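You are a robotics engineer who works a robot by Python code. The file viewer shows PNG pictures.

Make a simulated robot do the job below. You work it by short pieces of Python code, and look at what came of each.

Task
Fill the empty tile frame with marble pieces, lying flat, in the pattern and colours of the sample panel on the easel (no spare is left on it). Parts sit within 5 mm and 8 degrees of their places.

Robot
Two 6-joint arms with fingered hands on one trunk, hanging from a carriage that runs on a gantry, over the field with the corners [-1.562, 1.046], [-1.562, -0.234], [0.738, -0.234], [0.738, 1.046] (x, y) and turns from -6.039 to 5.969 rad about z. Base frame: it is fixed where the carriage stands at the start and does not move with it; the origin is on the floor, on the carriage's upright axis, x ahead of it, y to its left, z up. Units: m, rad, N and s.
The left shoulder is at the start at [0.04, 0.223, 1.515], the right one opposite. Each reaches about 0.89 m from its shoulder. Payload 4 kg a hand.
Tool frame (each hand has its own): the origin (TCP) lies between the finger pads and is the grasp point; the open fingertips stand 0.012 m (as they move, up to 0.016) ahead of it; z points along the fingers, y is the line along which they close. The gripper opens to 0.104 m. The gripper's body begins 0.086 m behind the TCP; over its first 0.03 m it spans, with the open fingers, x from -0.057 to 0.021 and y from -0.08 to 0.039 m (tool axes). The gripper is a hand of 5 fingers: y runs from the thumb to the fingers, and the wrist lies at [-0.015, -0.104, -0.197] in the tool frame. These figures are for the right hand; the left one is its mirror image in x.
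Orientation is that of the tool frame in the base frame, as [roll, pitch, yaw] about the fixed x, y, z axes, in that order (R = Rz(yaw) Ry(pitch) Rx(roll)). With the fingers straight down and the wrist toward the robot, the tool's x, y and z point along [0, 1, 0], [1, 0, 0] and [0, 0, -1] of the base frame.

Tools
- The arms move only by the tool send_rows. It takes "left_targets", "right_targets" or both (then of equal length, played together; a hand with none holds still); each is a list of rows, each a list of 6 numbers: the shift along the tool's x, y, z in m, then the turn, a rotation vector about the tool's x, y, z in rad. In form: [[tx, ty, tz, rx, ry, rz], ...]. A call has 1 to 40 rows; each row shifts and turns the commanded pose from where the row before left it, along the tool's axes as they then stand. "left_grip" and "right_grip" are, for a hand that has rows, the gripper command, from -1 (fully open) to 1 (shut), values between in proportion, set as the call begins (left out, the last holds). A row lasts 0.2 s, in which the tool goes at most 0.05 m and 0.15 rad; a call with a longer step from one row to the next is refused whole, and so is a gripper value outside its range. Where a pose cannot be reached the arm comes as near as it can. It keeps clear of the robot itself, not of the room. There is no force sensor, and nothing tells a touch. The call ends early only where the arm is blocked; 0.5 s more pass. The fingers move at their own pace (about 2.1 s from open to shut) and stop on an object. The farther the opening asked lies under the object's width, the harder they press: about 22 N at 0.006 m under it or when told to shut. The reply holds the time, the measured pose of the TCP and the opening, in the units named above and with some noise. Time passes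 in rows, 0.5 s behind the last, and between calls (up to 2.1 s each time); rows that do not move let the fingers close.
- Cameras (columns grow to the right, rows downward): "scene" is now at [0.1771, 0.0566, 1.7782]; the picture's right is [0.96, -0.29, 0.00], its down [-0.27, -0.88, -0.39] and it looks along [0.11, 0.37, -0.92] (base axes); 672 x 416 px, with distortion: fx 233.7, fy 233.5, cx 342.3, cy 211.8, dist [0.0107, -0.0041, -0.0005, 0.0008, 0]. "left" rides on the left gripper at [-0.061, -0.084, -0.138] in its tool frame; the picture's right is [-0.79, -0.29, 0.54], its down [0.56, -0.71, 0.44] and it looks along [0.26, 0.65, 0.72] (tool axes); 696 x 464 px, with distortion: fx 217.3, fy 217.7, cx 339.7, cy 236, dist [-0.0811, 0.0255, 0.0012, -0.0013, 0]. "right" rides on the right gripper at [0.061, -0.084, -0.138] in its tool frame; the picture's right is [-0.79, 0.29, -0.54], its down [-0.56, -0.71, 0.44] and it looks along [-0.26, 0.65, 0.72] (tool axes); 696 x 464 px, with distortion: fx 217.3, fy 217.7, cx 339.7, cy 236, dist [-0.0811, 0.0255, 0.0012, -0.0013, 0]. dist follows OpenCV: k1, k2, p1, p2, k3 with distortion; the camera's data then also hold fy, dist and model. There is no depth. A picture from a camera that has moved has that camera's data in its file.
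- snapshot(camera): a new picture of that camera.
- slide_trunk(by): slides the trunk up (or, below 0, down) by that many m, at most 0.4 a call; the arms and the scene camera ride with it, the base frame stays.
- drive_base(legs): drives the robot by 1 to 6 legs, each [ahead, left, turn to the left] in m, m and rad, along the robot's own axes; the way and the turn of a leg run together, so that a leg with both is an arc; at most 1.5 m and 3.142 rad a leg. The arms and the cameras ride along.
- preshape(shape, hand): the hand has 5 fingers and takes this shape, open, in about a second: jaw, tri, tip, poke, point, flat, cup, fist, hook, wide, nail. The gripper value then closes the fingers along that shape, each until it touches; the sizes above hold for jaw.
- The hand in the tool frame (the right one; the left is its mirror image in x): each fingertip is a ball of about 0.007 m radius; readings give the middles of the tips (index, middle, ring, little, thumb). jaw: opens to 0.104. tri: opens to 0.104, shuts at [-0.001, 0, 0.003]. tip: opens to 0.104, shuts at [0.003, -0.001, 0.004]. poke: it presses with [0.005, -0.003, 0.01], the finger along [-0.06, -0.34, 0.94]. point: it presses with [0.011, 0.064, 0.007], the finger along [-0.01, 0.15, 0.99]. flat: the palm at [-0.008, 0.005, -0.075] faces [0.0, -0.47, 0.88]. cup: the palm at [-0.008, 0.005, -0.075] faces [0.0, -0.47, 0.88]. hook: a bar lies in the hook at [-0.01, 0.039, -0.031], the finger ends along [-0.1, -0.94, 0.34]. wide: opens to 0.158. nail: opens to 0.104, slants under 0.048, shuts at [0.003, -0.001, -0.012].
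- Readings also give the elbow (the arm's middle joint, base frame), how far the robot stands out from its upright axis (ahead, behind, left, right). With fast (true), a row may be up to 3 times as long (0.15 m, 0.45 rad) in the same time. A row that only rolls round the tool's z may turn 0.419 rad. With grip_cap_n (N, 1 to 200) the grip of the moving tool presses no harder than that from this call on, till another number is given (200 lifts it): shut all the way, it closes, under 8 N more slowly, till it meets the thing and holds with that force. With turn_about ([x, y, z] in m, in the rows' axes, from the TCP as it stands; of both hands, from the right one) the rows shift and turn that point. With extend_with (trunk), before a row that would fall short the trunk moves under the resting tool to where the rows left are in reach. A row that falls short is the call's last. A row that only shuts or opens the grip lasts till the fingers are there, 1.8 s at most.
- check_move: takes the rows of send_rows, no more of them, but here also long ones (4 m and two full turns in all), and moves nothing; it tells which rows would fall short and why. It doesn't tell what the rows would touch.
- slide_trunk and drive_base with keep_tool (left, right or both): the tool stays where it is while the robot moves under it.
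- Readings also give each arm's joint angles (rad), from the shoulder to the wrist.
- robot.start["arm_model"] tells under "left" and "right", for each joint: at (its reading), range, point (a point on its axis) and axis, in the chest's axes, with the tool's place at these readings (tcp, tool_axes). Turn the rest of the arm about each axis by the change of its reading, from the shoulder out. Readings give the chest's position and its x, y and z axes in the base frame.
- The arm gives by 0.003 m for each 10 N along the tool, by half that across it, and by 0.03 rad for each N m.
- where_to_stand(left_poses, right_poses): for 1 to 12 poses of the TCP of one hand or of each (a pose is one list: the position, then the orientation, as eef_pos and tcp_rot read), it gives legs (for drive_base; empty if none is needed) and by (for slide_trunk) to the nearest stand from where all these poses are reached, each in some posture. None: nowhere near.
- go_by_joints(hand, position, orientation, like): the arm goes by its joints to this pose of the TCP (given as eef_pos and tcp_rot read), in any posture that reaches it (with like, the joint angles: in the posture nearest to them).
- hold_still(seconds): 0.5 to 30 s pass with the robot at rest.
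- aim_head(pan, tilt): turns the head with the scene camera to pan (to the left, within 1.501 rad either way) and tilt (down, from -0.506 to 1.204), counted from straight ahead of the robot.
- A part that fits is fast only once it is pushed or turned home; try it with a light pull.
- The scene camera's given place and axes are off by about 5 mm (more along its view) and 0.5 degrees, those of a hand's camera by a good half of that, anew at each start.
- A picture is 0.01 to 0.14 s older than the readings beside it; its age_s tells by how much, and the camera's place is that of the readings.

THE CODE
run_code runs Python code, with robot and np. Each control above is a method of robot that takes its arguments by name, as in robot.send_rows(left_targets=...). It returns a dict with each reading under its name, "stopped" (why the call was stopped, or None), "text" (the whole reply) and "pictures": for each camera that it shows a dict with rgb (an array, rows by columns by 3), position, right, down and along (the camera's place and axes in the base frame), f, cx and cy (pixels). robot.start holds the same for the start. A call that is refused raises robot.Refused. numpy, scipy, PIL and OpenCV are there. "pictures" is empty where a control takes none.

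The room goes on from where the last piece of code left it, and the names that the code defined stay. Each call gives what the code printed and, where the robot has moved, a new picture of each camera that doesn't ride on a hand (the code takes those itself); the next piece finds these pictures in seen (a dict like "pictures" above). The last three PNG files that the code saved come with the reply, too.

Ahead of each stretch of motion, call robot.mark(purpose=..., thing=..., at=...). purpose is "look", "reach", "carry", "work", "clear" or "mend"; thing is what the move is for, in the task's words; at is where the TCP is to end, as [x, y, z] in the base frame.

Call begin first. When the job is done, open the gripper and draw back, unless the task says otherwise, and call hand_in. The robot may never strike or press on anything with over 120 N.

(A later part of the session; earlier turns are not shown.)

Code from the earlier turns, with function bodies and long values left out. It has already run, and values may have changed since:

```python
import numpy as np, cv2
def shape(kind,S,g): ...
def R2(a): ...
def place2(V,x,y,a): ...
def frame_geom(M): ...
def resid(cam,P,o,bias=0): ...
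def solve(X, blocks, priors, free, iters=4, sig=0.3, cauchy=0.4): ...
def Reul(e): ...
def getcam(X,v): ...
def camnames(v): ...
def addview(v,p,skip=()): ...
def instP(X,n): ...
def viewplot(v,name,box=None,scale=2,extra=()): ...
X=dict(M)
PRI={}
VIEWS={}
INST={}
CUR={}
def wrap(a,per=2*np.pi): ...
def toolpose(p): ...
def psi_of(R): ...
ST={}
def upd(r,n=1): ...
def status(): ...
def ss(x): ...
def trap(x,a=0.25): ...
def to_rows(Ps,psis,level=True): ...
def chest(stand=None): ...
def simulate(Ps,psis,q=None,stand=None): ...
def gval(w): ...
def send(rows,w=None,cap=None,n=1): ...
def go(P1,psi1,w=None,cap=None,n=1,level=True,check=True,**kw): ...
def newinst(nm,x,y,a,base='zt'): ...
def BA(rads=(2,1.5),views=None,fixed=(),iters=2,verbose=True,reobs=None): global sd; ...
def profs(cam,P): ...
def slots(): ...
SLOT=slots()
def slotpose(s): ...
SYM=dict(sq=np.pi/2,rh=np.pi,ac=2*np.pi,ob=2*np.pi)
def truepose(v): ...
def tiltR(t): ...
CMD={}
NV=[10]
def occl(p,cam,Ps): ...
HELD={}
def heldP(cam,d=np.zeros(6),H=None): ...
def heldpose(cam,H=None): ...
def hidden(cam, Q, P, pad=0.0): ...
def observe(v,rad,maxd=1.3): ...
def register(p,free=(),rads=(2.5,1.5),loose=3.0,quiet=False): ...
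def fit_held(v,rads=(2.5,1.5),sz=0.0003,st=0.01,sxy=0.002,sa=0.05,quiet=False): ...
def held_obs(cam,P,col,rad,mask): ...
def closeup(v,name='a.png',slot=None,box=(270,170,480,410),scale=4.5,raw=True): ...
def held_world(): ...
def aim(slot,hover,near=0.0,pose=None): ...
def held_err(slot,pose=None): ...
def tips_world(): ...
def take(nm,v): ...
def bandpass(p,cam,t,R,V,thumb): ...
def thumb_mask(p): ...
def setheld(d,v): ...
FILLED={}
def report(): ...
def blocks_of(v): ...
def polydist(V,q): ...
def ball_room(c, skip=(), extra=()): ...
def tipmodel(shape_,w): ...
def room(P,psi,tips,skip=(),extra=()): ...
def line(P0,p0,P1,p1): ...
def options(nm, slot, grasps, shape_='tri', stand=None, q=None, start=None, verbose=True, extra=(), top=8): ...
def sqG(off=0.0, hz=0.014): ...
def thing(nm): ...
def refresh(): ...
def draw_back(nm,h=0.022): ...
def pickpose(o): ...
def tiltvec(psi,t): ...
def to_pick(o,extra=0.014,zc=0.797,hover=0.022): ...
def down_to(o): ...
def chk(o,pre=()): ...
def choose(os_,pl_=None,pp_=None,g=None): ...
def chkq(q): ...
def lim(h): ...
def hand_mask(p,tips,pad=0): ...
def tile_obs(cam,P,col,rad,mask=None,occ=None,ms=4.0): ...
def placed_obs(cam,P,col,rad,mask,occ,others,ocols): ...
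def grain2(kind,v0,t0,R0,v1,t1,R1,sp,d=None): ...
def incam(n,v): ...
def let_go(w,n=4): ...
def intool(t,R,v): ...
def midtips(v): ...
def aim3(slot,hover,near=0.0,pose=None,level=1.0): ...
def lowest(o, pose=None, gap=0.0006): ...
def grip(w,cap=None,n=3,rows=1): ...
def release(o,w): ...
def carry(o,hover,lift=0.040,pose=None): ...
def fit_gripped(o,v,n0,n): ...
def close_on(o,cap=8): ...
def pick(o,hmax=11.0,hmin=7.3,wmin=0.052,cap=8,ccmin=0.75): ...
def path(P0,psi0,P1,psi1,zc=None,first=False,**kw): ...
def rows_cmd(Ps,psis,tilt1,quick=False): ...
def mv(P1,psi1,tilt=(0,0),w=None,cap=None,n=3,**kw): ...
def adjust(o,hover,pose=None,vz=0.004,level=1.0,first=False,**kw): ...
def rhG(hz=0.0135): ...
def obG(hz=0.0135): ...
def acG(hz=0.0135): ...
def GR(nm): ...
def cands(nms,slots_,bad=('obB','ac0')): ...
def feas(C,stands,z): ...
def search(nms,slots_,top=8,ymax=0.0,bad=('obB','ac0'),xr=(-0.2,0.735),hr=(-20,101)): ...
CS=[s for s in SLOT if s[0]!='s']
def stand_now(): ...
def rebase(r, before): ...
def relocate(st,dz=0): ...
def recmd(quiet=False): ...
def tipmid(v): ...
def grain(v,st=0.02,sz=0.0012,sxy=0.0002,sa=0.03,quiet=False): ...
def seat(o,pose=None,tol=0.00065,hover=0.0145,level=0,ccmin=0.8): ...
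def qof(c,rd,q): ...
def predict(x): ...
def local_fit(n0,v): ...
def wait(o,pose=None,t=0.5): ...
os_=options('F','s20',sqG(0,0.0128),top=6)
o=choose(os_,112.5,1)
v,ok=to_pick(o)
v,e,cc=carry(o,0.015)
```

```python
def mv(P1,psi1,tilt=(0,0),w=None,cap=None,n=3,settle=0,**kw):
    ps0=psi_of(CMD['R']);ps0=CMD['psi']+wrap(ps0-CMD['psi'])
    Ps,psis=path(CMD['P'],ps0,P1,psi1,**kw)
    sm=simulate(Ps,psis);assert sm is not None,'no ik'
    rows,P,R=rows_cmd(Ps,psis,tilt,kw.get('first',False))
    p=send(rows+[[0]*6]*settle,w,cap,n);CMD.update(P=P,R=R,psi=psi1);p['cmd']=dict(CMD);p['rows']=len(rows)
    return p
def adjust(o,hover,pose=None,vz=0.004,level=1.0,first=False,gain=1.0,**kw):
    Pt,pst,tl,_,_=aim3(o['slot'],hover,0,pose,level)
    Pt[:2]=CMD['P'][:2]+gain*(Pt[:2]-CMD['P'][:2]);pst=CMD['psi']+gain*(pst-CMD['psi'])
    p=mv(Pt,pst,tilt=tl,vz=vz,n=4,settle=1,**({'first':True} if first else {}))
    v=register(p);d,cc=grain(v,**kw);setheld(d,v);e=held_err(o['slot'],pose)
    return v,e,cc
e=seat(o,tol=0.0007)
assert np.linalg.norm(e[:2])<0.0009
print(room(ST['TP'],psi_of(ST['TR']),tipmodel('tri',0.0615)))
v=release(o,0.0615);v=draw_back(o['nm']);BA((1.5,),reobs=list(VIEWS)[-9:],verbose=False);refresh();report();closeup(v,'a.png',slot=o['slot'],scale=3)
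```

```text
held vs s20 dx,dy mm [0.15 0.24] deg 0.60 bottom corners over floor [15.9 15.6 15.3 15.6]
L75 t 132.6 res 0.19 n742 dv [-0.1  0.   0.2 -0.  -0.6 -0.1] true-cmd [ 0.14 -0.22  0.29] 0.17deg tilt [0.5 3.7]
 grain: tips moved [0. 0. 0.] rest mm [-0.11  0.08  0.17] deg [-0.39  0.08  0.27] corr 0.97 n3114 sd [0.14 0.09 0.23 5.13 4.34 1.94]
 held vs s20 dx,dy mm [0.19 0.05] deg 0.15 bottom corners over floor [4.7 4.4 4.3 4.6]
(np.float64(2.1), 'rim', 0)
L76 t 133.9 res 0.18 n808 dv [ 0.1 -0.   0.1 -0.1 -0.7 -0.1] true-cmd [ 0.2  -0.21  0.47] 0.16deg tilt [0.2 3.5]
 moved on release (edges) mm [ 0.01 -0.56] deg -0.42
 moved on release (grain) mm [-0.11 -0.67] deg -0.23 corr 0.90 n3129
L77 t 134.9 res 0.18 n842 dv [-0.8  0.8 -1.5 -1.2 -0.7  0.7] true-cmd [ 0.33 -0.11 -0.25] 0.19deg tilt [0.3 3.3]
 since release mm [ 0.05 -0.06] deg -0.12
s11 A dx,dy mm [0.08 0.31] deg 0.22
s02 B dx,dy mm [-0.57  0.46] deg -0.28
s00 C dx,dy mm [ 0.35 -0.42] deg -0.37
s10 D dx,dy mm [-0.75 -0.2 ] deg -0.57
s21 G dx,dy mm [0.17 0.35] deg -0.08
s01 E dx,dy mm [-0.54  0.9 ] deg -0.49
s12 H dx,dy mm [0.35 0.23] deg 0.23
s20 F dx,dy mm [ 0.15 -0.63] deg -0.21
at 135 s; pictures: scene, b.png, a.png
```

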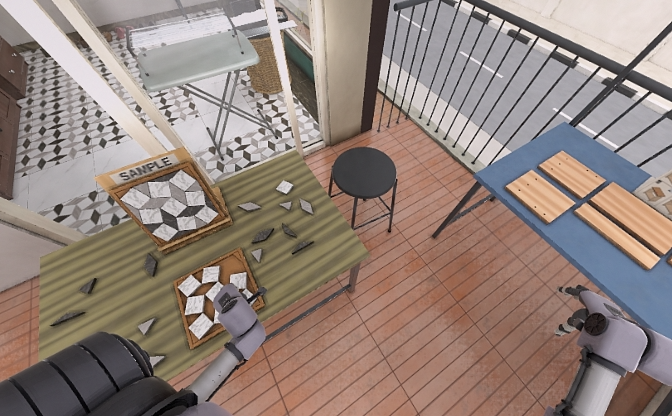

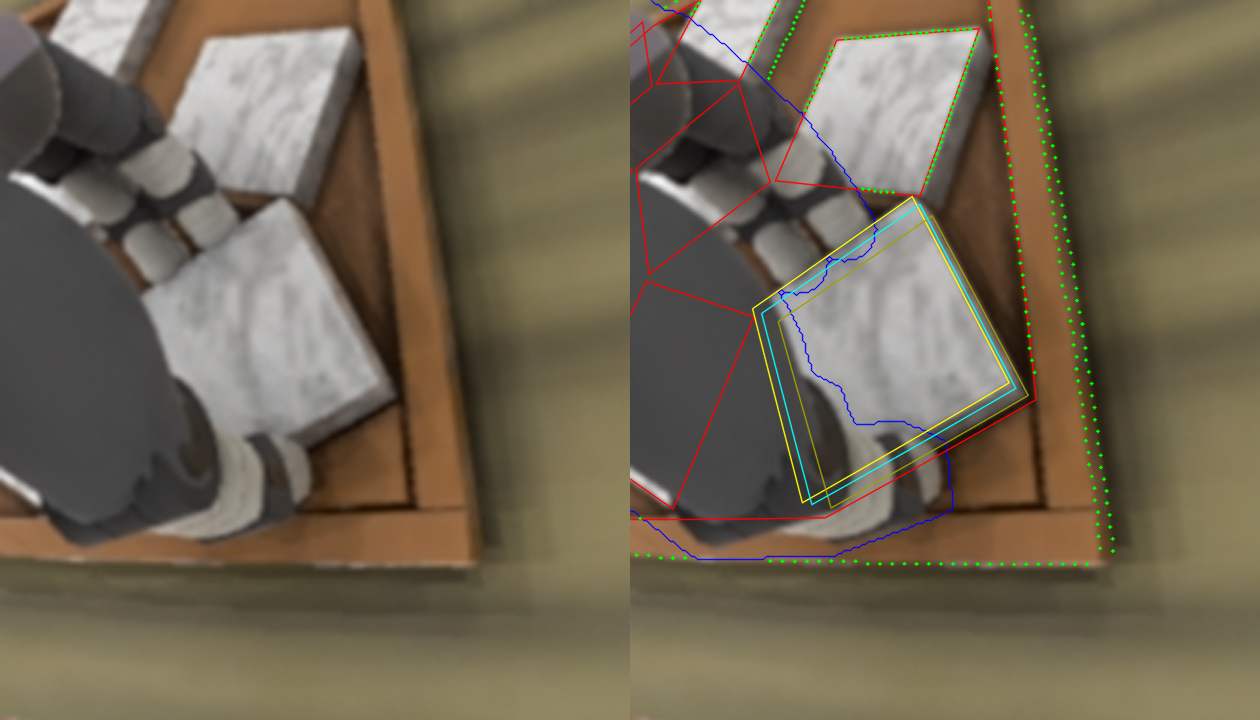

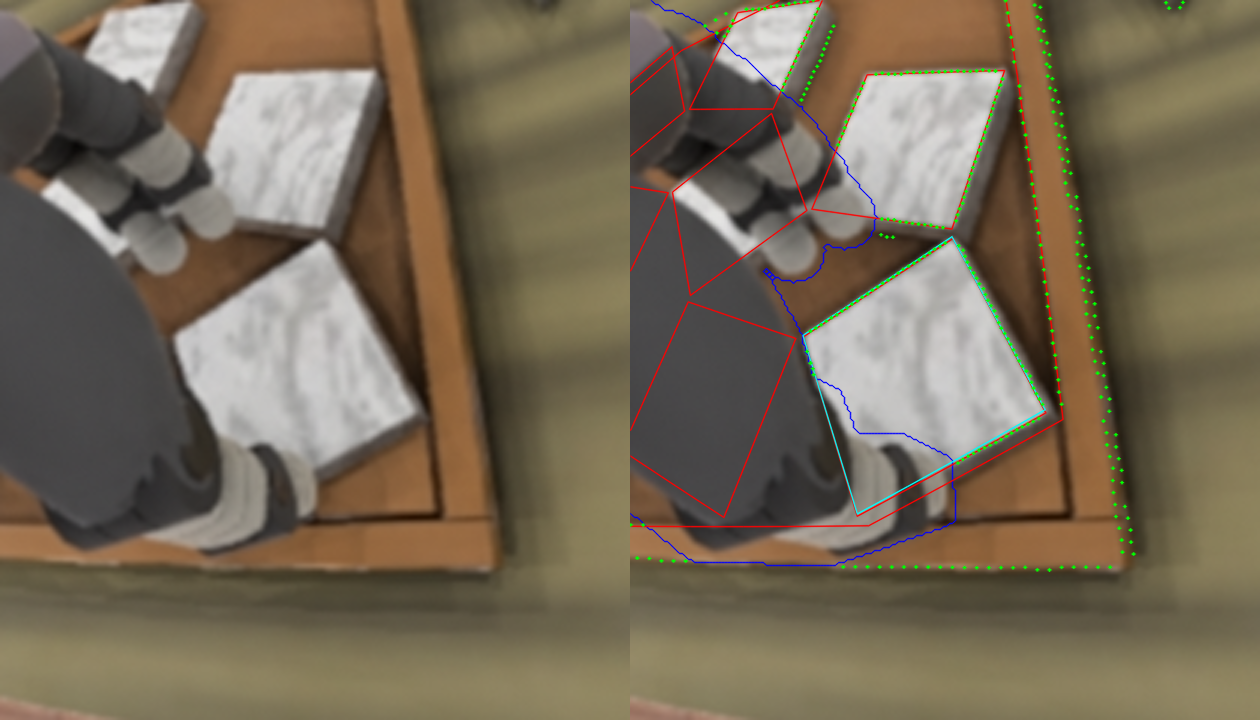

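```python
from scipy.optimize import linprog
def hole(slot,verbose=True):
    kind=SLOT[slot][0];sp=slotpose(slot);V0=shape(kind,X['S'],X['g']);V=place2(V0,*sp);A=[];b=[]
    E=np.roll(V,-1,0)-V;N=np.c_[E[:,1],-E[:,0]]/np.linalg.norm(E,axis=1)[:,None]
    walls=[]
    for s,nm in FILLED.items():
        if s==slot or CUR[nm] is None: continue
        P=instP(X,CUR[nm]);Q=P[:len(P)//2,:2]
        for k in range(len(Q)): walls.append((Q[k],Q[(k+1)%len(Q)],nm))
    I=frame_geom(X)[8:16,:2]
    for k in range(8): walls.append((I[(k+1)%8],I[k],'rim'))
    used=[]
    for i in range(len(V)):
        m=(V[i]+V[(i+1)%len(V)])/2;best=None
        for a,c,nm in walls:
            e=c-a;n=np.array([e[1],-e[0]])/np.linalg.norm(e);t=(m-a)@e/(e@e)
            if n@N[i]<-0.99 and 0<t<1 and abs((m-a)@n)<0.006: best=(a,n,nm)
        if best is None: best=(V[i]+N[i]*X['g'],-N[i],'-')
        a,n,nm=best;used.append(nm)
        for q in (V[i],V[(i+1)%len(V)]):
            r=q-sp[:2];A.append([-n[0],-n[1],-(n@[-r[1],r[0]]),1]);b.append((q-a)@n)
    A=np.array(A);b=np.array(b)
    from scipy.optimize import minimize
    f=lambda x:np.log(np.exp(-(b*1000-A[:,:3]@(x*[1,1,20]))/0.25).sum())*0.25
    x=minimize(f,np.zeros(3)).x*[1e-3,1e-3,0.02];cl=(b-A[:,:3]@x).min()
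    if verbose: print(slot,used,'offset mm',np.round(x[:2]*1000,2),'deg %.2f'%np.degrees(x[2]),'play %.2f mm'%(cl*1000))
    return sp+x,cl,(A,b,sp)
for s_ in CS: hole(s_)
def listing(nms,slots_,**kw):
    for nm in nms:
        for s_ in slots_:
            if SLOT[s_][:2]!=INST[nm][:2]: continue
            os_=[q for q in options(nm,s_,GR(nm),verbose=False,**kw) if q['margin']>0.05 and q['sv']>0.035]
            if os_: print(nm,s_,' | '.join('%s %.0f>%.0f tr%.1f m%.2f sv%.3f r%s'%(q['G'][0],np.degrees(q['pp']),np.degrees(q['pl']),q['travel'],q['margin'],q['sv'],q['r1'][0]) for q in os_[:3]))
recmd();listing(['rd3','rg2','rg3','ag2','ag3','od2','od3'],CS)
```

```text
UL ['H', 'B', 'E', 'A'] offset mm [-0.06  0.5 ] deg -0.25 play 1.53 mm
UR ['H', 'A', 'G', '-'] offset mm [0.24 0.19] deg -0.04 play 1.57 mm
LR ['G', 'A', 'D', 'F'] offset mm [ 0.28 -0.12] deg -0.10 play 2.05 mm
LL ['E', 'C', 'D', 'A'] offset mm [-0.3   1.18] deg -0.11 play 1.60 mm
aT ['H', 'rim', 'B'] offset mm [-0.06  0.06] deg -0.02 play 2.02 mm
oT ['-', 'rim', 'H'] offset mm [0.91 0.35] deg 0.03 play 1.94 mm
aL ['E', 'rim', 'C'] offset mm [0.18 0.07] deg -0.35 play 2.27 mm
oL ['B', 'rim', 'E'] offset mm [-0.66  0.61] deg -0.08 play 1.59 mm
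aB ['D', 'rim', 'F'] offset mm [-0.4  -0.06] deg -0.32 play 2.00 mm
oB ['C', 'rim', 'D'] offset mm [ 0.11 -0.62] deg -0.10 play 1.62 mm
aR ['G', 'rim', '-'] offset mm [0.28 0.37] deg -0.03 play 1.87 mm
oR ['F', 'rim', 'G'] offset mm [ 0.32 -0.1 ] deg -0.03 play 1.97 mm
 command frame shifted [ 0.1 -0.2  0.1  0.  -0.1 -0.4]
rd3 LR rh112 120>113 tr4.1 m0.33 sv0.115 r39.6 | rh67 75>68 tr5.4 m0.10 sv0.062 r19.5 | rh67 75>-112 tr12.3 m0.34 sv0.047 r19.5
rd3 LL rh67 75>158 tr6.6 m0.33 sv0.089 r19.5
rg2 UL rh112 76>113 tr9.8 m0.13 sv0.044 r154.3 | rh112 76>-67 tr13.4 m0.36 sv0.044 r154.3
rg3 UL rh-67 30>113 tr12.4 m0.13 sv0.045 r49.0 | rh-67 30>-67 tr12.9 m0.30 sv0.045 r49.0
ag2 aT ac2 135>146 tr4.6 m0.33 sv0.080 r13.0 | ac0 -101>-90 tr15.2 m0.11 sv0.047 r16.5
ag2 aR ac2 135>56 tr5.1 m0.30 sv0.067 r13.0 | ac1 23>-56 tr9.4 m0.33 sv0.050 r15.0
od2 oT obB 15>90 tr10.3 m0.31 sv0.089 r43.9
od2 oB obB 15>-90 tr10.8 m0.06 sv0.050 r43.9
od2 oR obB 15>0 tr8.3 m0.16 sv0.043 r43.9
od3 oT obA 91>-90 tr13.1 m0.14 sv0.048 r16.2 | obB -89>90 tr21.8 m0.18 sv0.051 r11.1
od3 oB obB -89>-90 tr16.5 m0.06 sv0.050 r11.1
od3 oR obB -89>0 tr18.7 m0.16 sv0.043 r11.1
at 135 s; pictures: none, as the robot has not moved
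```

```python
o=choose(options('rd3','LR',rhG(0.0136),verbose=False),112.5,120)
assert chk(o)
v,ok=to_pick(o);o['vh']=v;print(ok);closeup(v,'c.png',scale=3);status()
```

```text
6 every row is in reach
L78 t 137.3 res 0.19 n947 dv [-0.7  0.3 -0.1 -0.4  0.4 -0.4] true-cmd [ 0.42 -0.09  0.29] -0.12deg tilt [1.1 2.2]
 piece vs map mm [0.65 0.21] deg -0.07 points 83 res 0.16
True
t 137.3 P [0.6788 0.4423 0.7822] psi 120.36 tilt [-7.6 18.1] eef-cam [-1.1 -0.2  1.7] w 0.0545
  tips [[-0.0094, 0.0351, 0.005], [0.0113, 0.0355, 0.0041], [0.0008, -0.0348, 0.0025]] q [ 0.014  0.311  1.307 -0.36  -1.368  1.702]
at 137 s; pictures: scene, c.png
```

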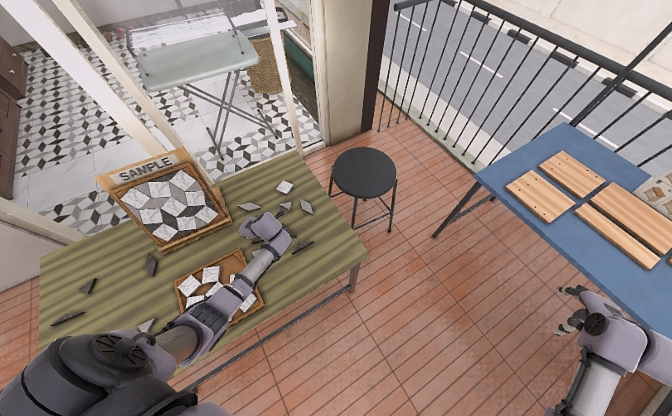

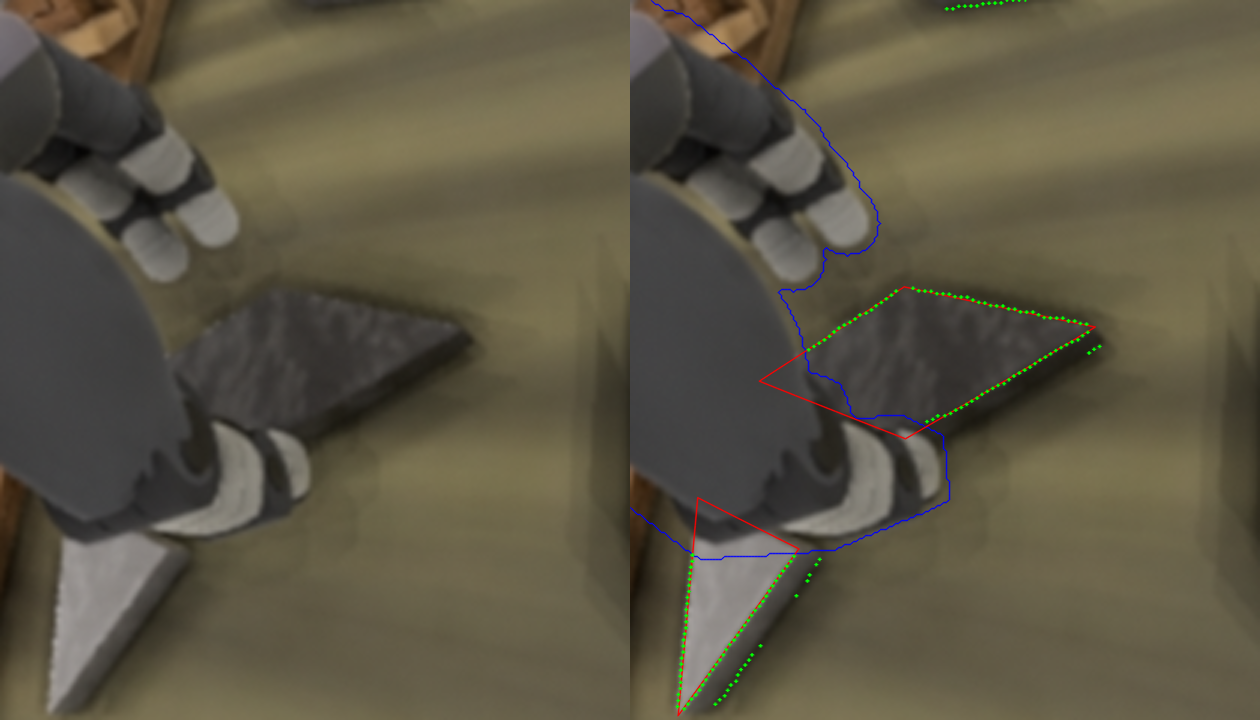

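```python
def down_to(o):
    P,ps=pickpose(o)
    p=mv(CMD['P']+P-ST['TP'],CMD['psi']+wrap(ps-psi_of(ST['TR'])),tilt=CMD['R'][:2,2],vz=0.009,n=3,settle=1)
    v=register(p);e=ST['TR'].T@(ST['TP']-P);print(' at grasp: error in tool axes mm',np.round(e*1000,2),'tips over base',np.round((tips_world()[[0,1,4],2]-X[INST[CUR[o['nm']]][2]])*1000,1));return v,e
def pick(o,hmax=11.4,hmean=(9.2,10.6),dw=0.0063,cap=8,ccmin=0.7):
    v,e=down_to(o);h=(tips_world()[[0,1,4],2]-X['zt'])*1000
    if np.abs(e[:2]).max()>o.get('tol',0.002) or h.max()>hmax or not hmean[0]<h.mean()<hmean[1]:
        v,e=down_to(o);h=(tips_world()[[0,1,4],2]-X['zt'])*1000
    assert np.abs(e[:2]).max()<0.003 and h.max()<hmax+0.2
    v=close_on(o,cap);closeup(v,'a.png',scale=3)
    assert ST['rd']['left_grip_width']>o['G'][3]-dw and o['cc']>ccmin
def play(o):
    # least gap between the held piece's lower face and the hole's walls
    _,_,(A,b,sp)=hole(o['slot'],False);t,R,a=held_world();tb=t-R[:,2]*X['th']
    x=np.r_[tb[:2]-sp[:2],wrap(a-sp[2],SYM[HELD['kind']])];return (b-A[:,:3]@x).min()
o['pose']=hole(o['slot'])[0]
pick(o)
v,e,cc=carry(o,0.0155,pose=o['pose']);closeup(v,'b.png',slot=o['slot'],scale=3);print(lowest(o,o['pose']),play(o))
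```

```text
LR ['G', 'A', 'D', 'F'] offset mm [ 0.28 -0.12] deg -0.10 play 2.05 mm
L79 t 138.5 res 0.18 n784 dv [ 0.7  0.7 -0.4  0.2  1.5  0.6] true-cmd [ 0.1  -0.26  0.33] 0.23deg tilt [0.1 2.4]
 at grasp: error in tool axes mm [ 0.36 -0.   -0.05] tips over base [ 9.4 10.2 10.5]
L80 t 140.2 res 0.17 n738 dv [ 0.6  0.7 -0.6  0.   1.5  0.6] true-cmd [ 0.1  -0.44  0.17] 0.21deg tilt [-0.1  2.6]
 w 0.0338 tips [[-0.008, 0.0248, 0.0038], [0.0092, 0.024, 0.0034], [0.0004, -0.027, 0.0021]] over base [10.2 10.6 10.8]
 moved by grip (grain) mm [ 0.48 -1.07] deg 1.10 corr 0.89 n1968 sd [0.05 0.07 3.14]
Traceback (most recent call last):
  File "code75", line 18, in <module>
    pick(o)
    ~~~~^^^
  File "code75", line 12, in pick
    assert ST['rd']['left_grip_width']>o['G'][3]-dw and o['cc']>ccmin
           ^^^^^^^^^^^^^^^^^^^^^^^^^^^^^^^^^^^^^^^^^^^^^^^^^^^^^^^^^^
AssertionError
at 140 s; pictures: scene, a.png
```

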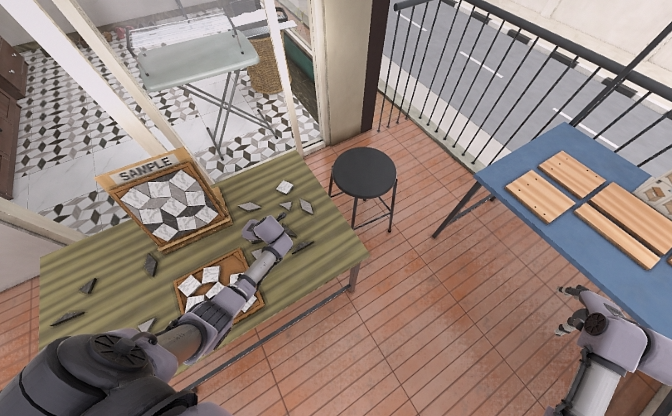

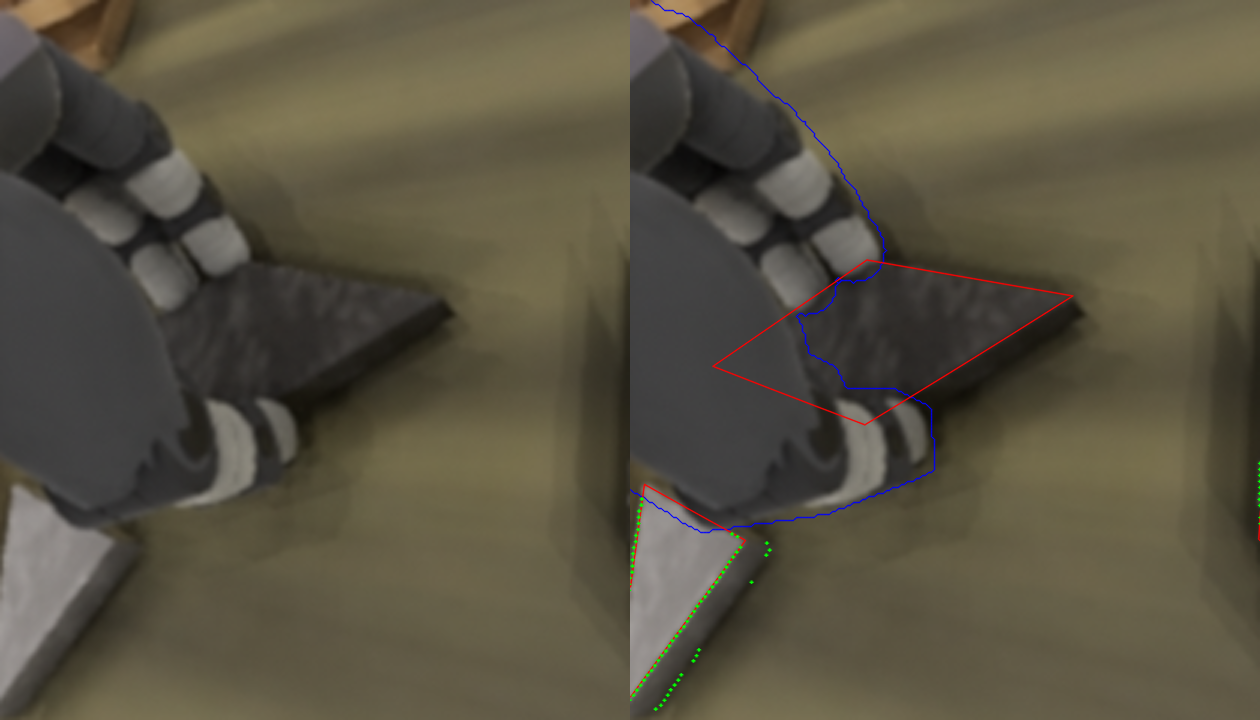

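```python
def span():
    t=np.array(ST['rd']['left_fingertips']);return (t[0,1]+t[1,1])/2-t[4,1]
def pick(o,hmax=11.4,hmean=(9.2,10.6),dw=0.004,cap=8,ccmin=0.7):
    v,e=down_to(o);h=(tips_world()[[0,1,4],2]-X['zt'])*1000
    if np.abs(e[:2]).max()>o.get('tol',0.002) or h.max()>hmax or not hmean[0]<h.mean()<hmean[1]:
        v,e=down_to(o);h=(tips_world()[[0,1,4],2]-X['zt'])*1000
    assert np.abs(e[:2]).max()<0.003 and h.max()<hmax+0.2
    v=close_on(o,cap);closeup(v,'a.png',scale=3);print(' span less nominal %.1f'%((span()-0.014-o['G'][3])*1000))
    assert -dw<span()-0.014-o['G'][3]<0 and o['cc']>ccmin
v,e,cc=carry(o,0.0155,pose=o['pose']);closeup(v,'b.png',slot=o['slot'],scale=3);print(lowest(o,o['pose']),play(o))
```

```text
L81 t 142.9 res 0.18 n929 dv [-0.   0.8  0.4  0.4 -0.4  1.2] true-cmd [-1.86 -0.29  1.71] 0.18deg tilt [1.2 3. ]
 grain: tips moved [0. 0. 0.] rest mm [0.04 0.14 0.24] deg [-0.48  0.31 -0.17] corr 0.98 n1917 sd [0.12 0.1  0.21 4.56 3.94 2.11]
 held vs LR dx,dy mm [-1.96  0.23] deg -0.20 bottom corners over floor [17.1 17.2 17.6 17.5]
0.009135022255842794 0.0009307507178666719
at 143 s; pictures: scene, b.png
```

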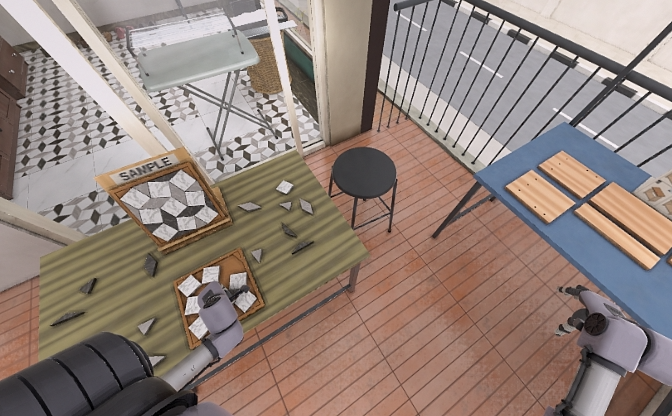

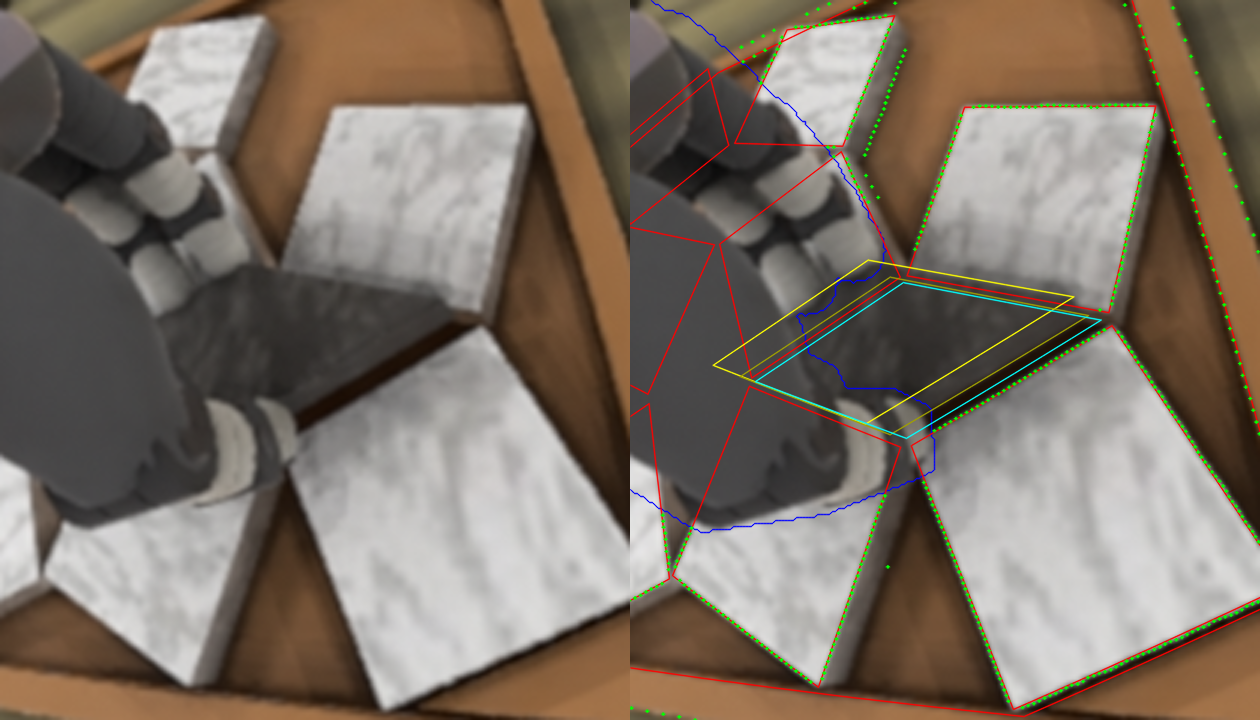

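```python
def tipgap():
    t=np.array(ST['rd']['left_fingertips'])[[0,1,4]];g=[]
    for op in (0,0.003):
        for tt in t: g.append(ball_room(ST['TP']+ST['TR']@(tt+[0,np.sign(tt[1])*op,0]))[0])
    return min(g)
def insert(o,ccmin=0.8,level=0):
    pose=o['pose'];e=held_err(o['slot'],pose)
    for k in range(3):
        t,R,a=held_world();h=t[2]-X['th']-X['zf'];pl_=play(o);print(' play %.2f'%(pl_*1000))
        if pl_>0.0009 and np.abs(e[:2]).max()<0.0012 and h<0.0165: break
        v,e,cc=adjust(o,0.0138,pose,level=level);assert cc>ccmin
    assert play(o)>0.0007
    hv=lowest(o,pose,gap=0.001);v,e,cc=adjust(o,hv,pose,first=True,level=0,gain=0.7)
    print(' play %.2f tip gap %.2f'%(play(o)*1000,tipgap()*1000));closeup(v,'b.png',slot=o['slot'],scale=3);assert cc>ccmin
insert(o)
```

```text
held vs LR dx,dy mm [-1.96  0.23] deg -0.20 bottom corners over floor [17.1 17.2 17.6 17.5]
 play 0.93
L82 t 143.8 res 0.18 n873 dv [ 0.7  0.4  0.7  0.8 -0.8 -0.1] true-cmd [-0.66 -0.13  1.19] -0.02deg tilt [0.7 2.6]
 grain: tips moved [0. 0. 0.] rest mm [0.04 0.14 0.22] deg [-0.54  0.33 -0.13] corr 0.98 n1922 sd [0.12 0.1  0.21 4.85 4.07 2.22]
 held vs LR dx,dy mm [1.18 0.13] deg -0.16 bottom corners over floor [13.  13.1 13.5 13.5]
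 play 1.63
L83 t 144.7 res 0.19 n871 dv [-0.2 -0.3  0.2 -1.1 -0.3 -0.6] true-cmd [-0.56  0.32  0.84] -0.13deg tilt [1.1 1.9]
 grain: tips moved [0.6 0.3 0.2] rest mm [ 0.14  0.   -0.07] deg [-0.04  0.68 -0.9 ] corr 0.98 n1894 sd [0.13 0.11 0.22 5.35 4.31 2.34]
 held vs LR dx,dy mm [-0.13  0.56] deg -0.92 bottom corners over floor [8.  8.6 9.2 8.6]
 play 0.69 tip gap 0.41
at 145 s; pictures: scene, b.png
```

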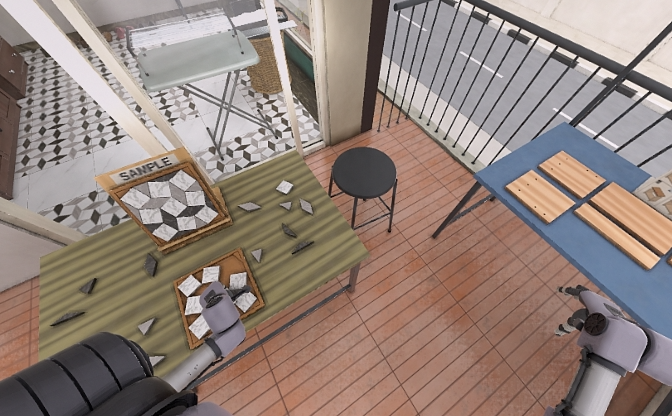

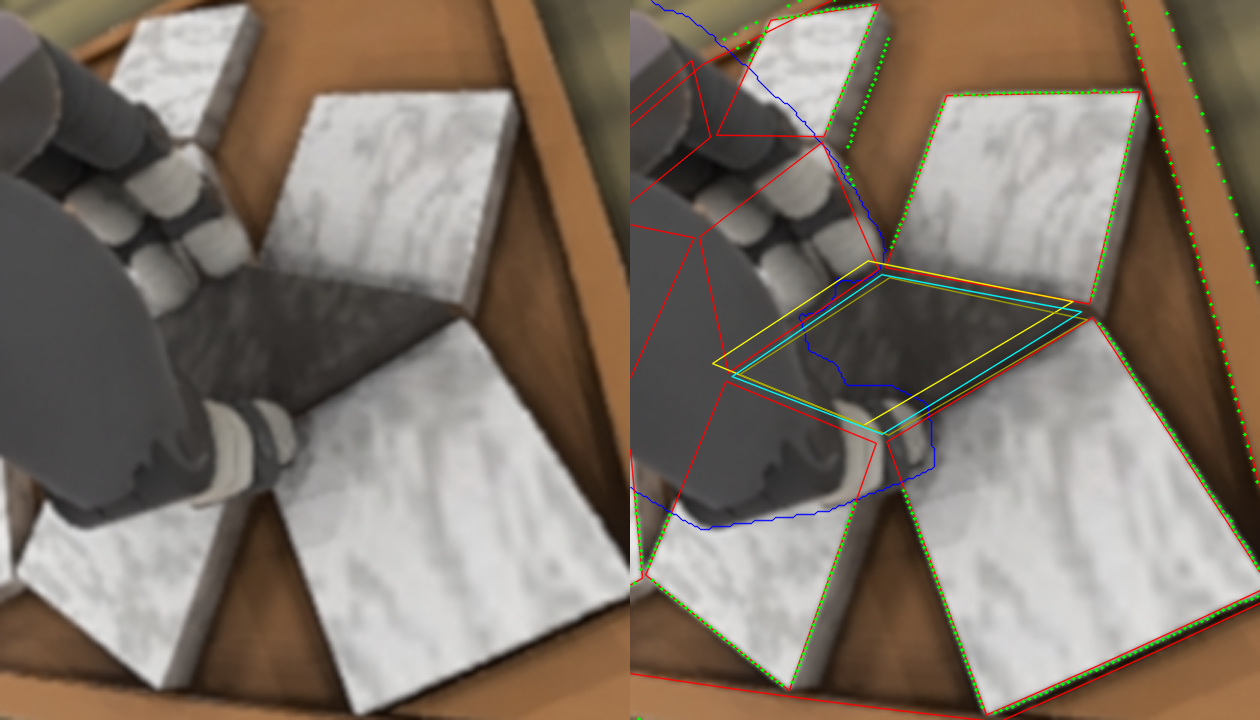

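```python
def let_go(w,n=6):
    t,R,a=held_world();nm=HELD['name'];tb=t-R[:,2]*X['th']*0.75;v0=ST['v'];t0,R0=HELD['t'],HELD['R'];kind=HELD['kind']
    p=grip(w,n=n,rows=2);p['low']=True;HELD.clear()
    ni=newinst(nm,tb[0],tb[1],a,'zf');NV[0]+=1;NV[0]-=1
    keep=CUR[nm];v=register_skip(p,nm)
    d,cc,k,sd=grain2(kind,v0,t0,R0,v,*incam(ni,v),[.002,.002,1e-5,1e-4,1e-4,.05]);dw=R2(X[ni+'a'])@d[:2]
    print(' moved on release mm',np.round(dw*1000,2),'deg %.2f'%np.degrees(d[5]),'corr %.2f n%d'%(cc,k))
    d6,cc6,k,sd=grain2(kind,v0,t0,R0,v,*incam(ni,v),[.002,.002,0.004,0.1,0.1,.05],d)
    print(' free fit: height mm %.2f (%.2f) tilt deg'%(d6[2]*1000,sd[2]*1000),np.round(np.degrees(d6[3:5]),1),np.round(np.degrees(sd[3:5]),1),'corr %.2f'%cc6)
    X[ni+'x']+=dw[0];X[ni+'y']+=dw[1];X[ni+'a']+=d[5]
    for a_,s_ in (('x',0.0003),('y',0.0003),('a',0.008)): PRI[ni+a_]=(X[ni+a_],s_)
    ST['rel']=(cc,d6);return v
def register_skip(p,nm):
    _add=addview
    def add2(v,p,skip=()): _add(v,p,[nm])
    globals()['addview']=add2
    try: return register(p)
    finally: globals()['addview']=_add
def draw_back(nm,h=0.018):
    robot.mark(purpose='clear',thing=thing(nm),at=(ST['TP']+[0,0,h]).tolist())
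    n=CUR[nm];v0=ST['v'];p=mv(CMD['P']+[0,0,h],CMD['psi'],tilt=CMD['R'][:2,2],vz=0.011,n=6)
    v=register(p);d,cc,k,sd=grain2(INST[n][0],v0,*incam(n,v0),v,*incam(n,v),[.002,.002,1e-5,1e-4,1e-4,.05])
    print(' since release mm',np.round(R2(X[n+'a'])@d[:2]*1000,2),'deg %.2f'%np.degrees(d[5]),'corr %.2f n%d'%(cc,k));return v
v=release(o,0.0445);closeup(v,'a.png',slot=o['slot'],scale=3)
```

```text
L84 t 146.1 res 0.18 n938 dv [-0.3 -0.3 -0.1 -0.8 -0.9 -0.5] true-cmd [-0.58  0.43  0.68] -0.11deg tilt [1.3 2.2]
 moved on release mm [-1.8  -1.33] deg -0.97 corr 0.89 n1880
 free fit: height mm -0.27 (0.82) tilt deg [ 1.9 -0.7] [0.9 0.7] corr 0.90
at 146 s; pictures: scene, a.png
```

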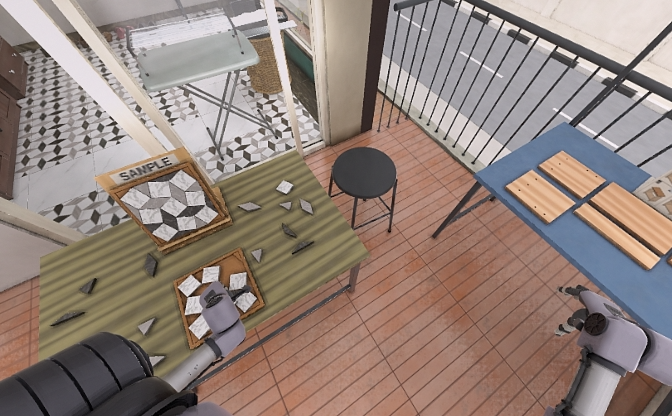

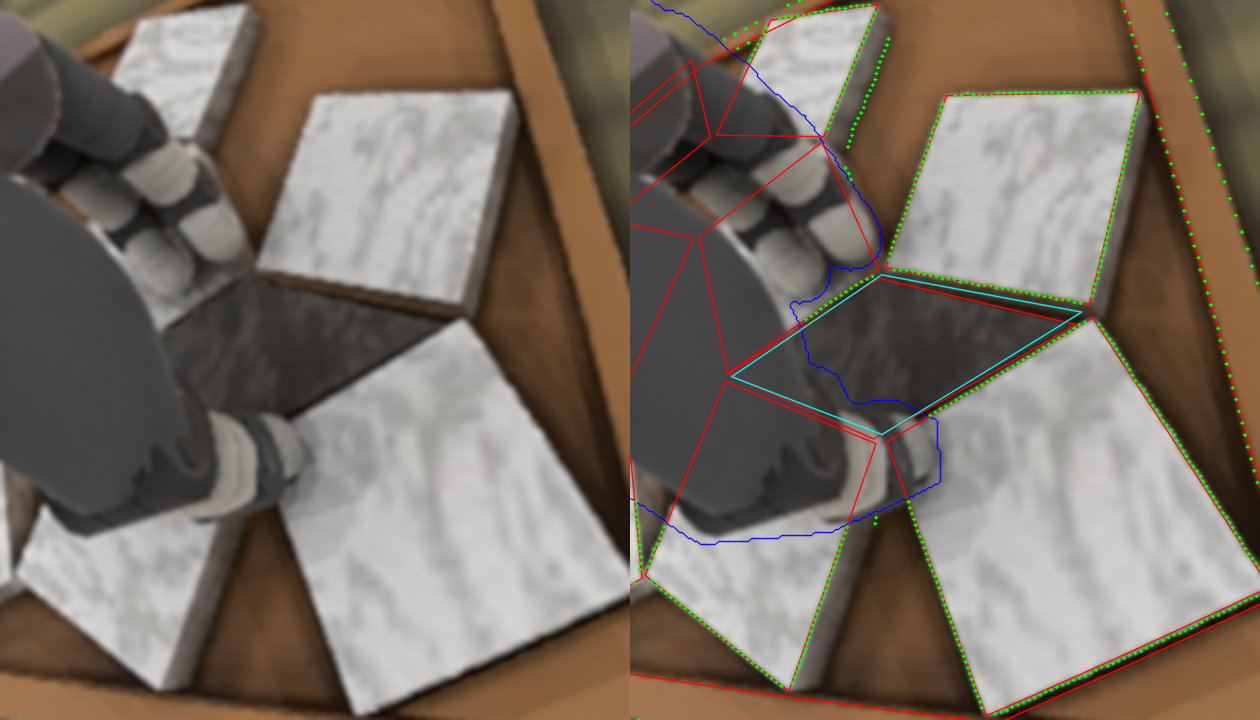

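```python
ADJ=dict(UL='s02 s12 s01 s11',UR='s12 s22 s11 s21',LR='s11 s21 s10 s20',LL='s01 s11 s00 s10',aT='s02 s12',oT='s12 s22',aL='s00 s01',oL='s01 s02',aB='s10 s20',oB='s00 s10',aR='s21 s22',oR='s20 s21')
def renew(slot):
    for s in ADJ[slot].split():
        if s not in FILLED: continue
        nm=FILLED[s];n0=CUR[nm];n=newinst(nm,X[n0+'x'],X[n0+'y'],X[n0+'a'],'zf')
        for a_,s_ in (('x',0.0003),('y',0.0003),('a',0.007)): PRI[n+a_]=(X[n+a_],s_)
def tidy(k=6):
    # refine the latest views and the pieces in the frame, the rest held
    vs=list(VIEWS)[-k:];fr=[v+'d%d'%i for v in vs for i in range(6)];ns=[CUR[nm] for nm in FILLED.values() if CUR[nm]];fr+=[n+a for n in ns for a in 'xya']
    for it in range(2):
        for v in vs: observe(v,1.5)
        B=[b for v in VIEWS for b in blocks_of(v) if v in vs or any(n+'x' in b[0] for n in ns)];solve(X,B,PRI,fr,2)
    refresh()
renew('LR');v=draw_back(o['nm']);tidy(1);report();closeup(v,'a.png',slot=o['slot'],scale=3)
recmd();o=choose(options('ag2','aT',acG(0.0134),top=2),146,135)
assert chk(o)
v,ok=to_pick(o);o['vh']=v;print(ok);closeup(v,'c.png',scale=3);status()
```

```text
L85 t 147.1 res 0.19 n1001 dv [-0.4 -0.6 -0.7 -0.5 -1.8 -0.1] true-cmd [0.32 0.21 0.  ] -0.08deg tilt [0.7 2.4]
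 since release mm [ 0.01 -0.05] deg 0.04 corr 0.92 n1894
s11 A dx,dy mm [0.   0.48] deg 0.24
s02 B dx,dy mm [-0.57  0.46] deg -0.28
s00 C dx,dy mm [ 0.35 -0.42] deg -0.37
s10 D dx,dy mm [-0.67 -0.21] deg -0.59
s21 G dx,dy mm [0.31 0.37] deg -0.10
s01 E dx,dy mm [-0.54  0.9 ] deg -0.49
s12 H dx,dy mm [0.26 0.28] deg 0.42
s20 F dx,dy mm [ 0.18 -0.75] deg -0.29
LR rd3 dx,dy mm [-1.63 -0.54] deg -1.46
 command frame shifted [-0.1 -0.   0.1  0.4  0.1 -0.1]
0 ag2 aT ac2 pick 135 place 146 travel 4.3 margin 0.38 sv 0.080 step 0.17 ['13.0', 'rim', '0'] ['-7.0', 'B', '10.0']
1 ag2 aT ac0 pick -101 place -90 travel 15.6 margin 0.11 sv 0.029 step 0.55 ['24.5', 'rim', '0'] ['-7.0', 'B', '10.0']
7 every row is in reach
L86 t 148.7 res 0.18 n491 dv [ 0.3  0.4 -1.1 -2.4  1.5  2.8] true-cmd [ 0.03 -0.26  1.33] 0.07deg tilt [-0.1 -1.7]
 piece vs map mm [0.22 0.81] deg -0.20 points 50 res 0.12
True
t 148.7 P [0.6298 0.3828 0.7839] psi 135.09 tilt [-11.4  13.4] eef-cam [-0.6 -0.6 -0.5] w 0.0449
  tips [[-0.0073, 0.0293, 0.0044], [0.0099, 0.0293, 0.0035], [0.0006, -0.031, 0.0037]] q [-0.129  0.271  1.491 -0.356 -1.585  1.929]
at 149 s; pictures: scene, a.png, c.png
```

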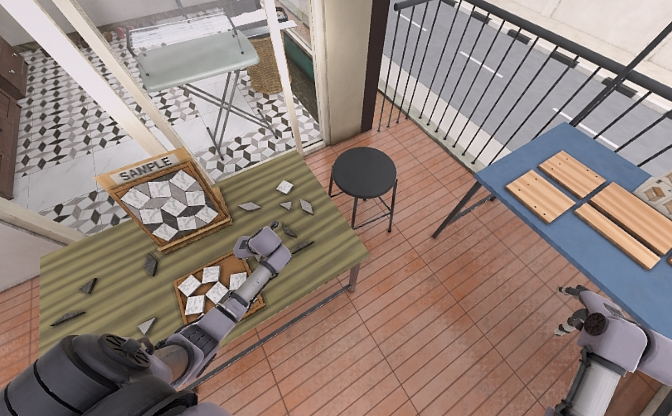

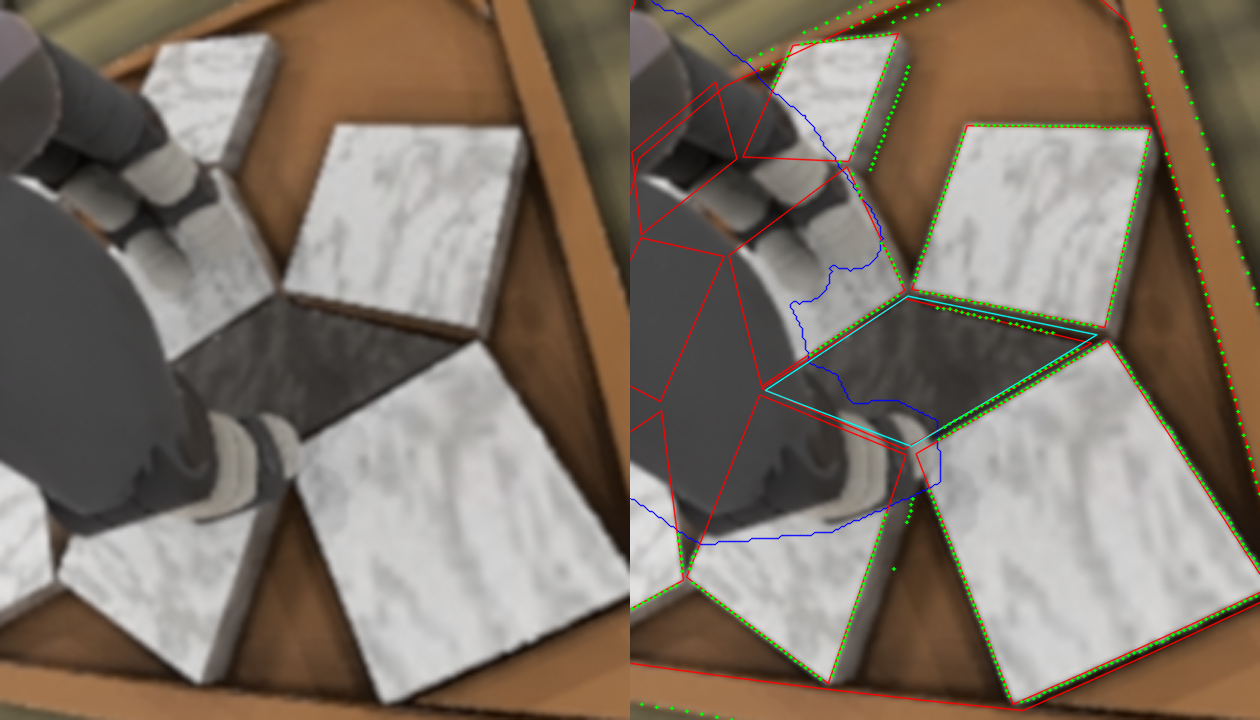

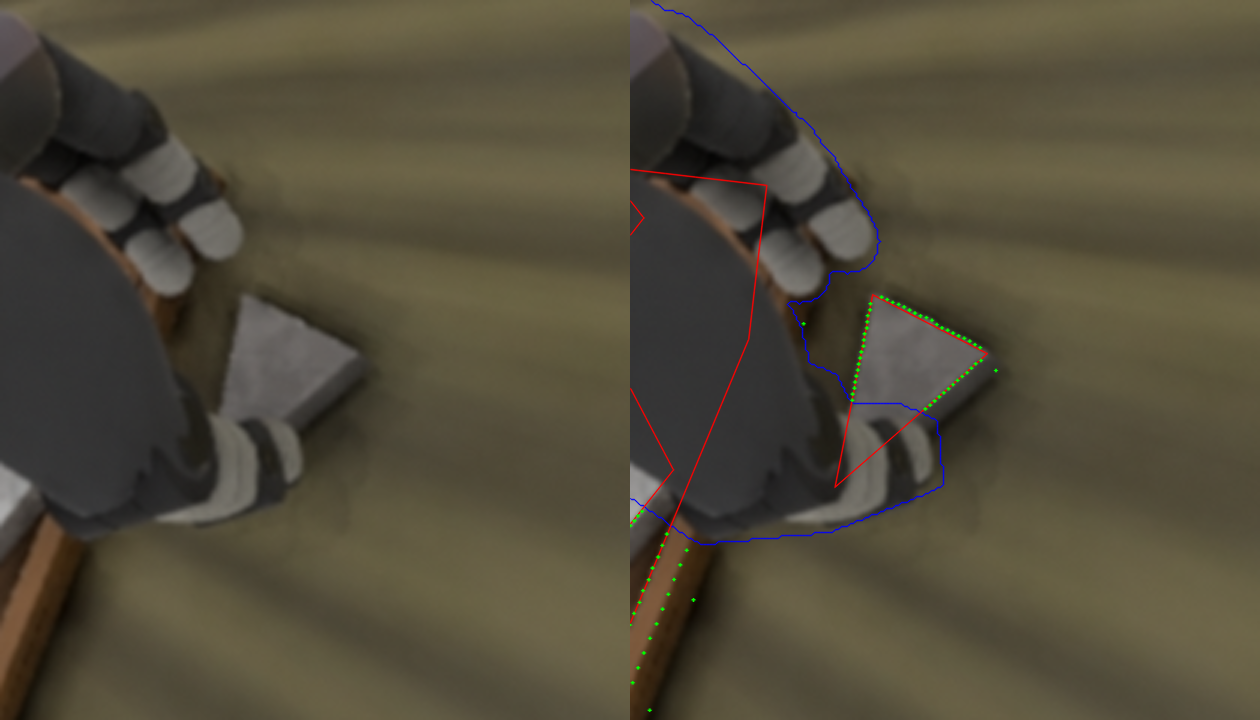

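```python
o['pose']=hole(o['slot'])[0];o['das']=(0,-4,4)
pick(o,cap=5,ccmin=-1)
```

```text
aT ['H', 'rim', 'B'] offset mm [-0.13  0.12] deg 0.05 play 1.94 mm
L87 t 149.9 res 0.21 n538 dv [ 0.2  0.6 -0.7  1.1  1.1 -0.1] true-cmd [-0.92  0.41  0.96] 0.00deg tilt [-2.8  0.7]
 at grasp: error in tool axes mm [-0.    1.26  0.42] tips over base [ 9.2 10.1  8.7]
L88 t 151.7 res 0.21 n505 dv [ 0.1  0.6 -0.7  1.4  0.3  0.7] true-cmd [-0.62  0.28  1.03] 0.02deg tilt [-1.  1.]
 w 0.0268 tips [[-0.007, 0.0197, 0.0042], [0.0094, 0.0194, 0.0038], [0.0001, -0.0221, 0.0031]] over base [9.3 9.6 9.5]
 moved by grip (grain) mm [ 0.19 -1.74] deg 4.86 corr 0.57 n672 sd [ 0.2   0.28 22.84]
 span less nominal -4.4
Traceback (most recent call last):
  File "code80", line 3, in <module>
    pick(o,cap=5,ccmin=-1)
    ~~~~^^^^^^^^^^^^^^^^^^
  File "code76", line 10, in pick
    assert -dw<span()-0.014-o['G'][3]<0 and o['cc']>ccmin
           ^^^^^^^^^^^^^^^^^^^^^^^^^^^^^^^^^^^^^^^^^^^^^^
AssertionError
at 152 s; pictures: scene, a.png
```

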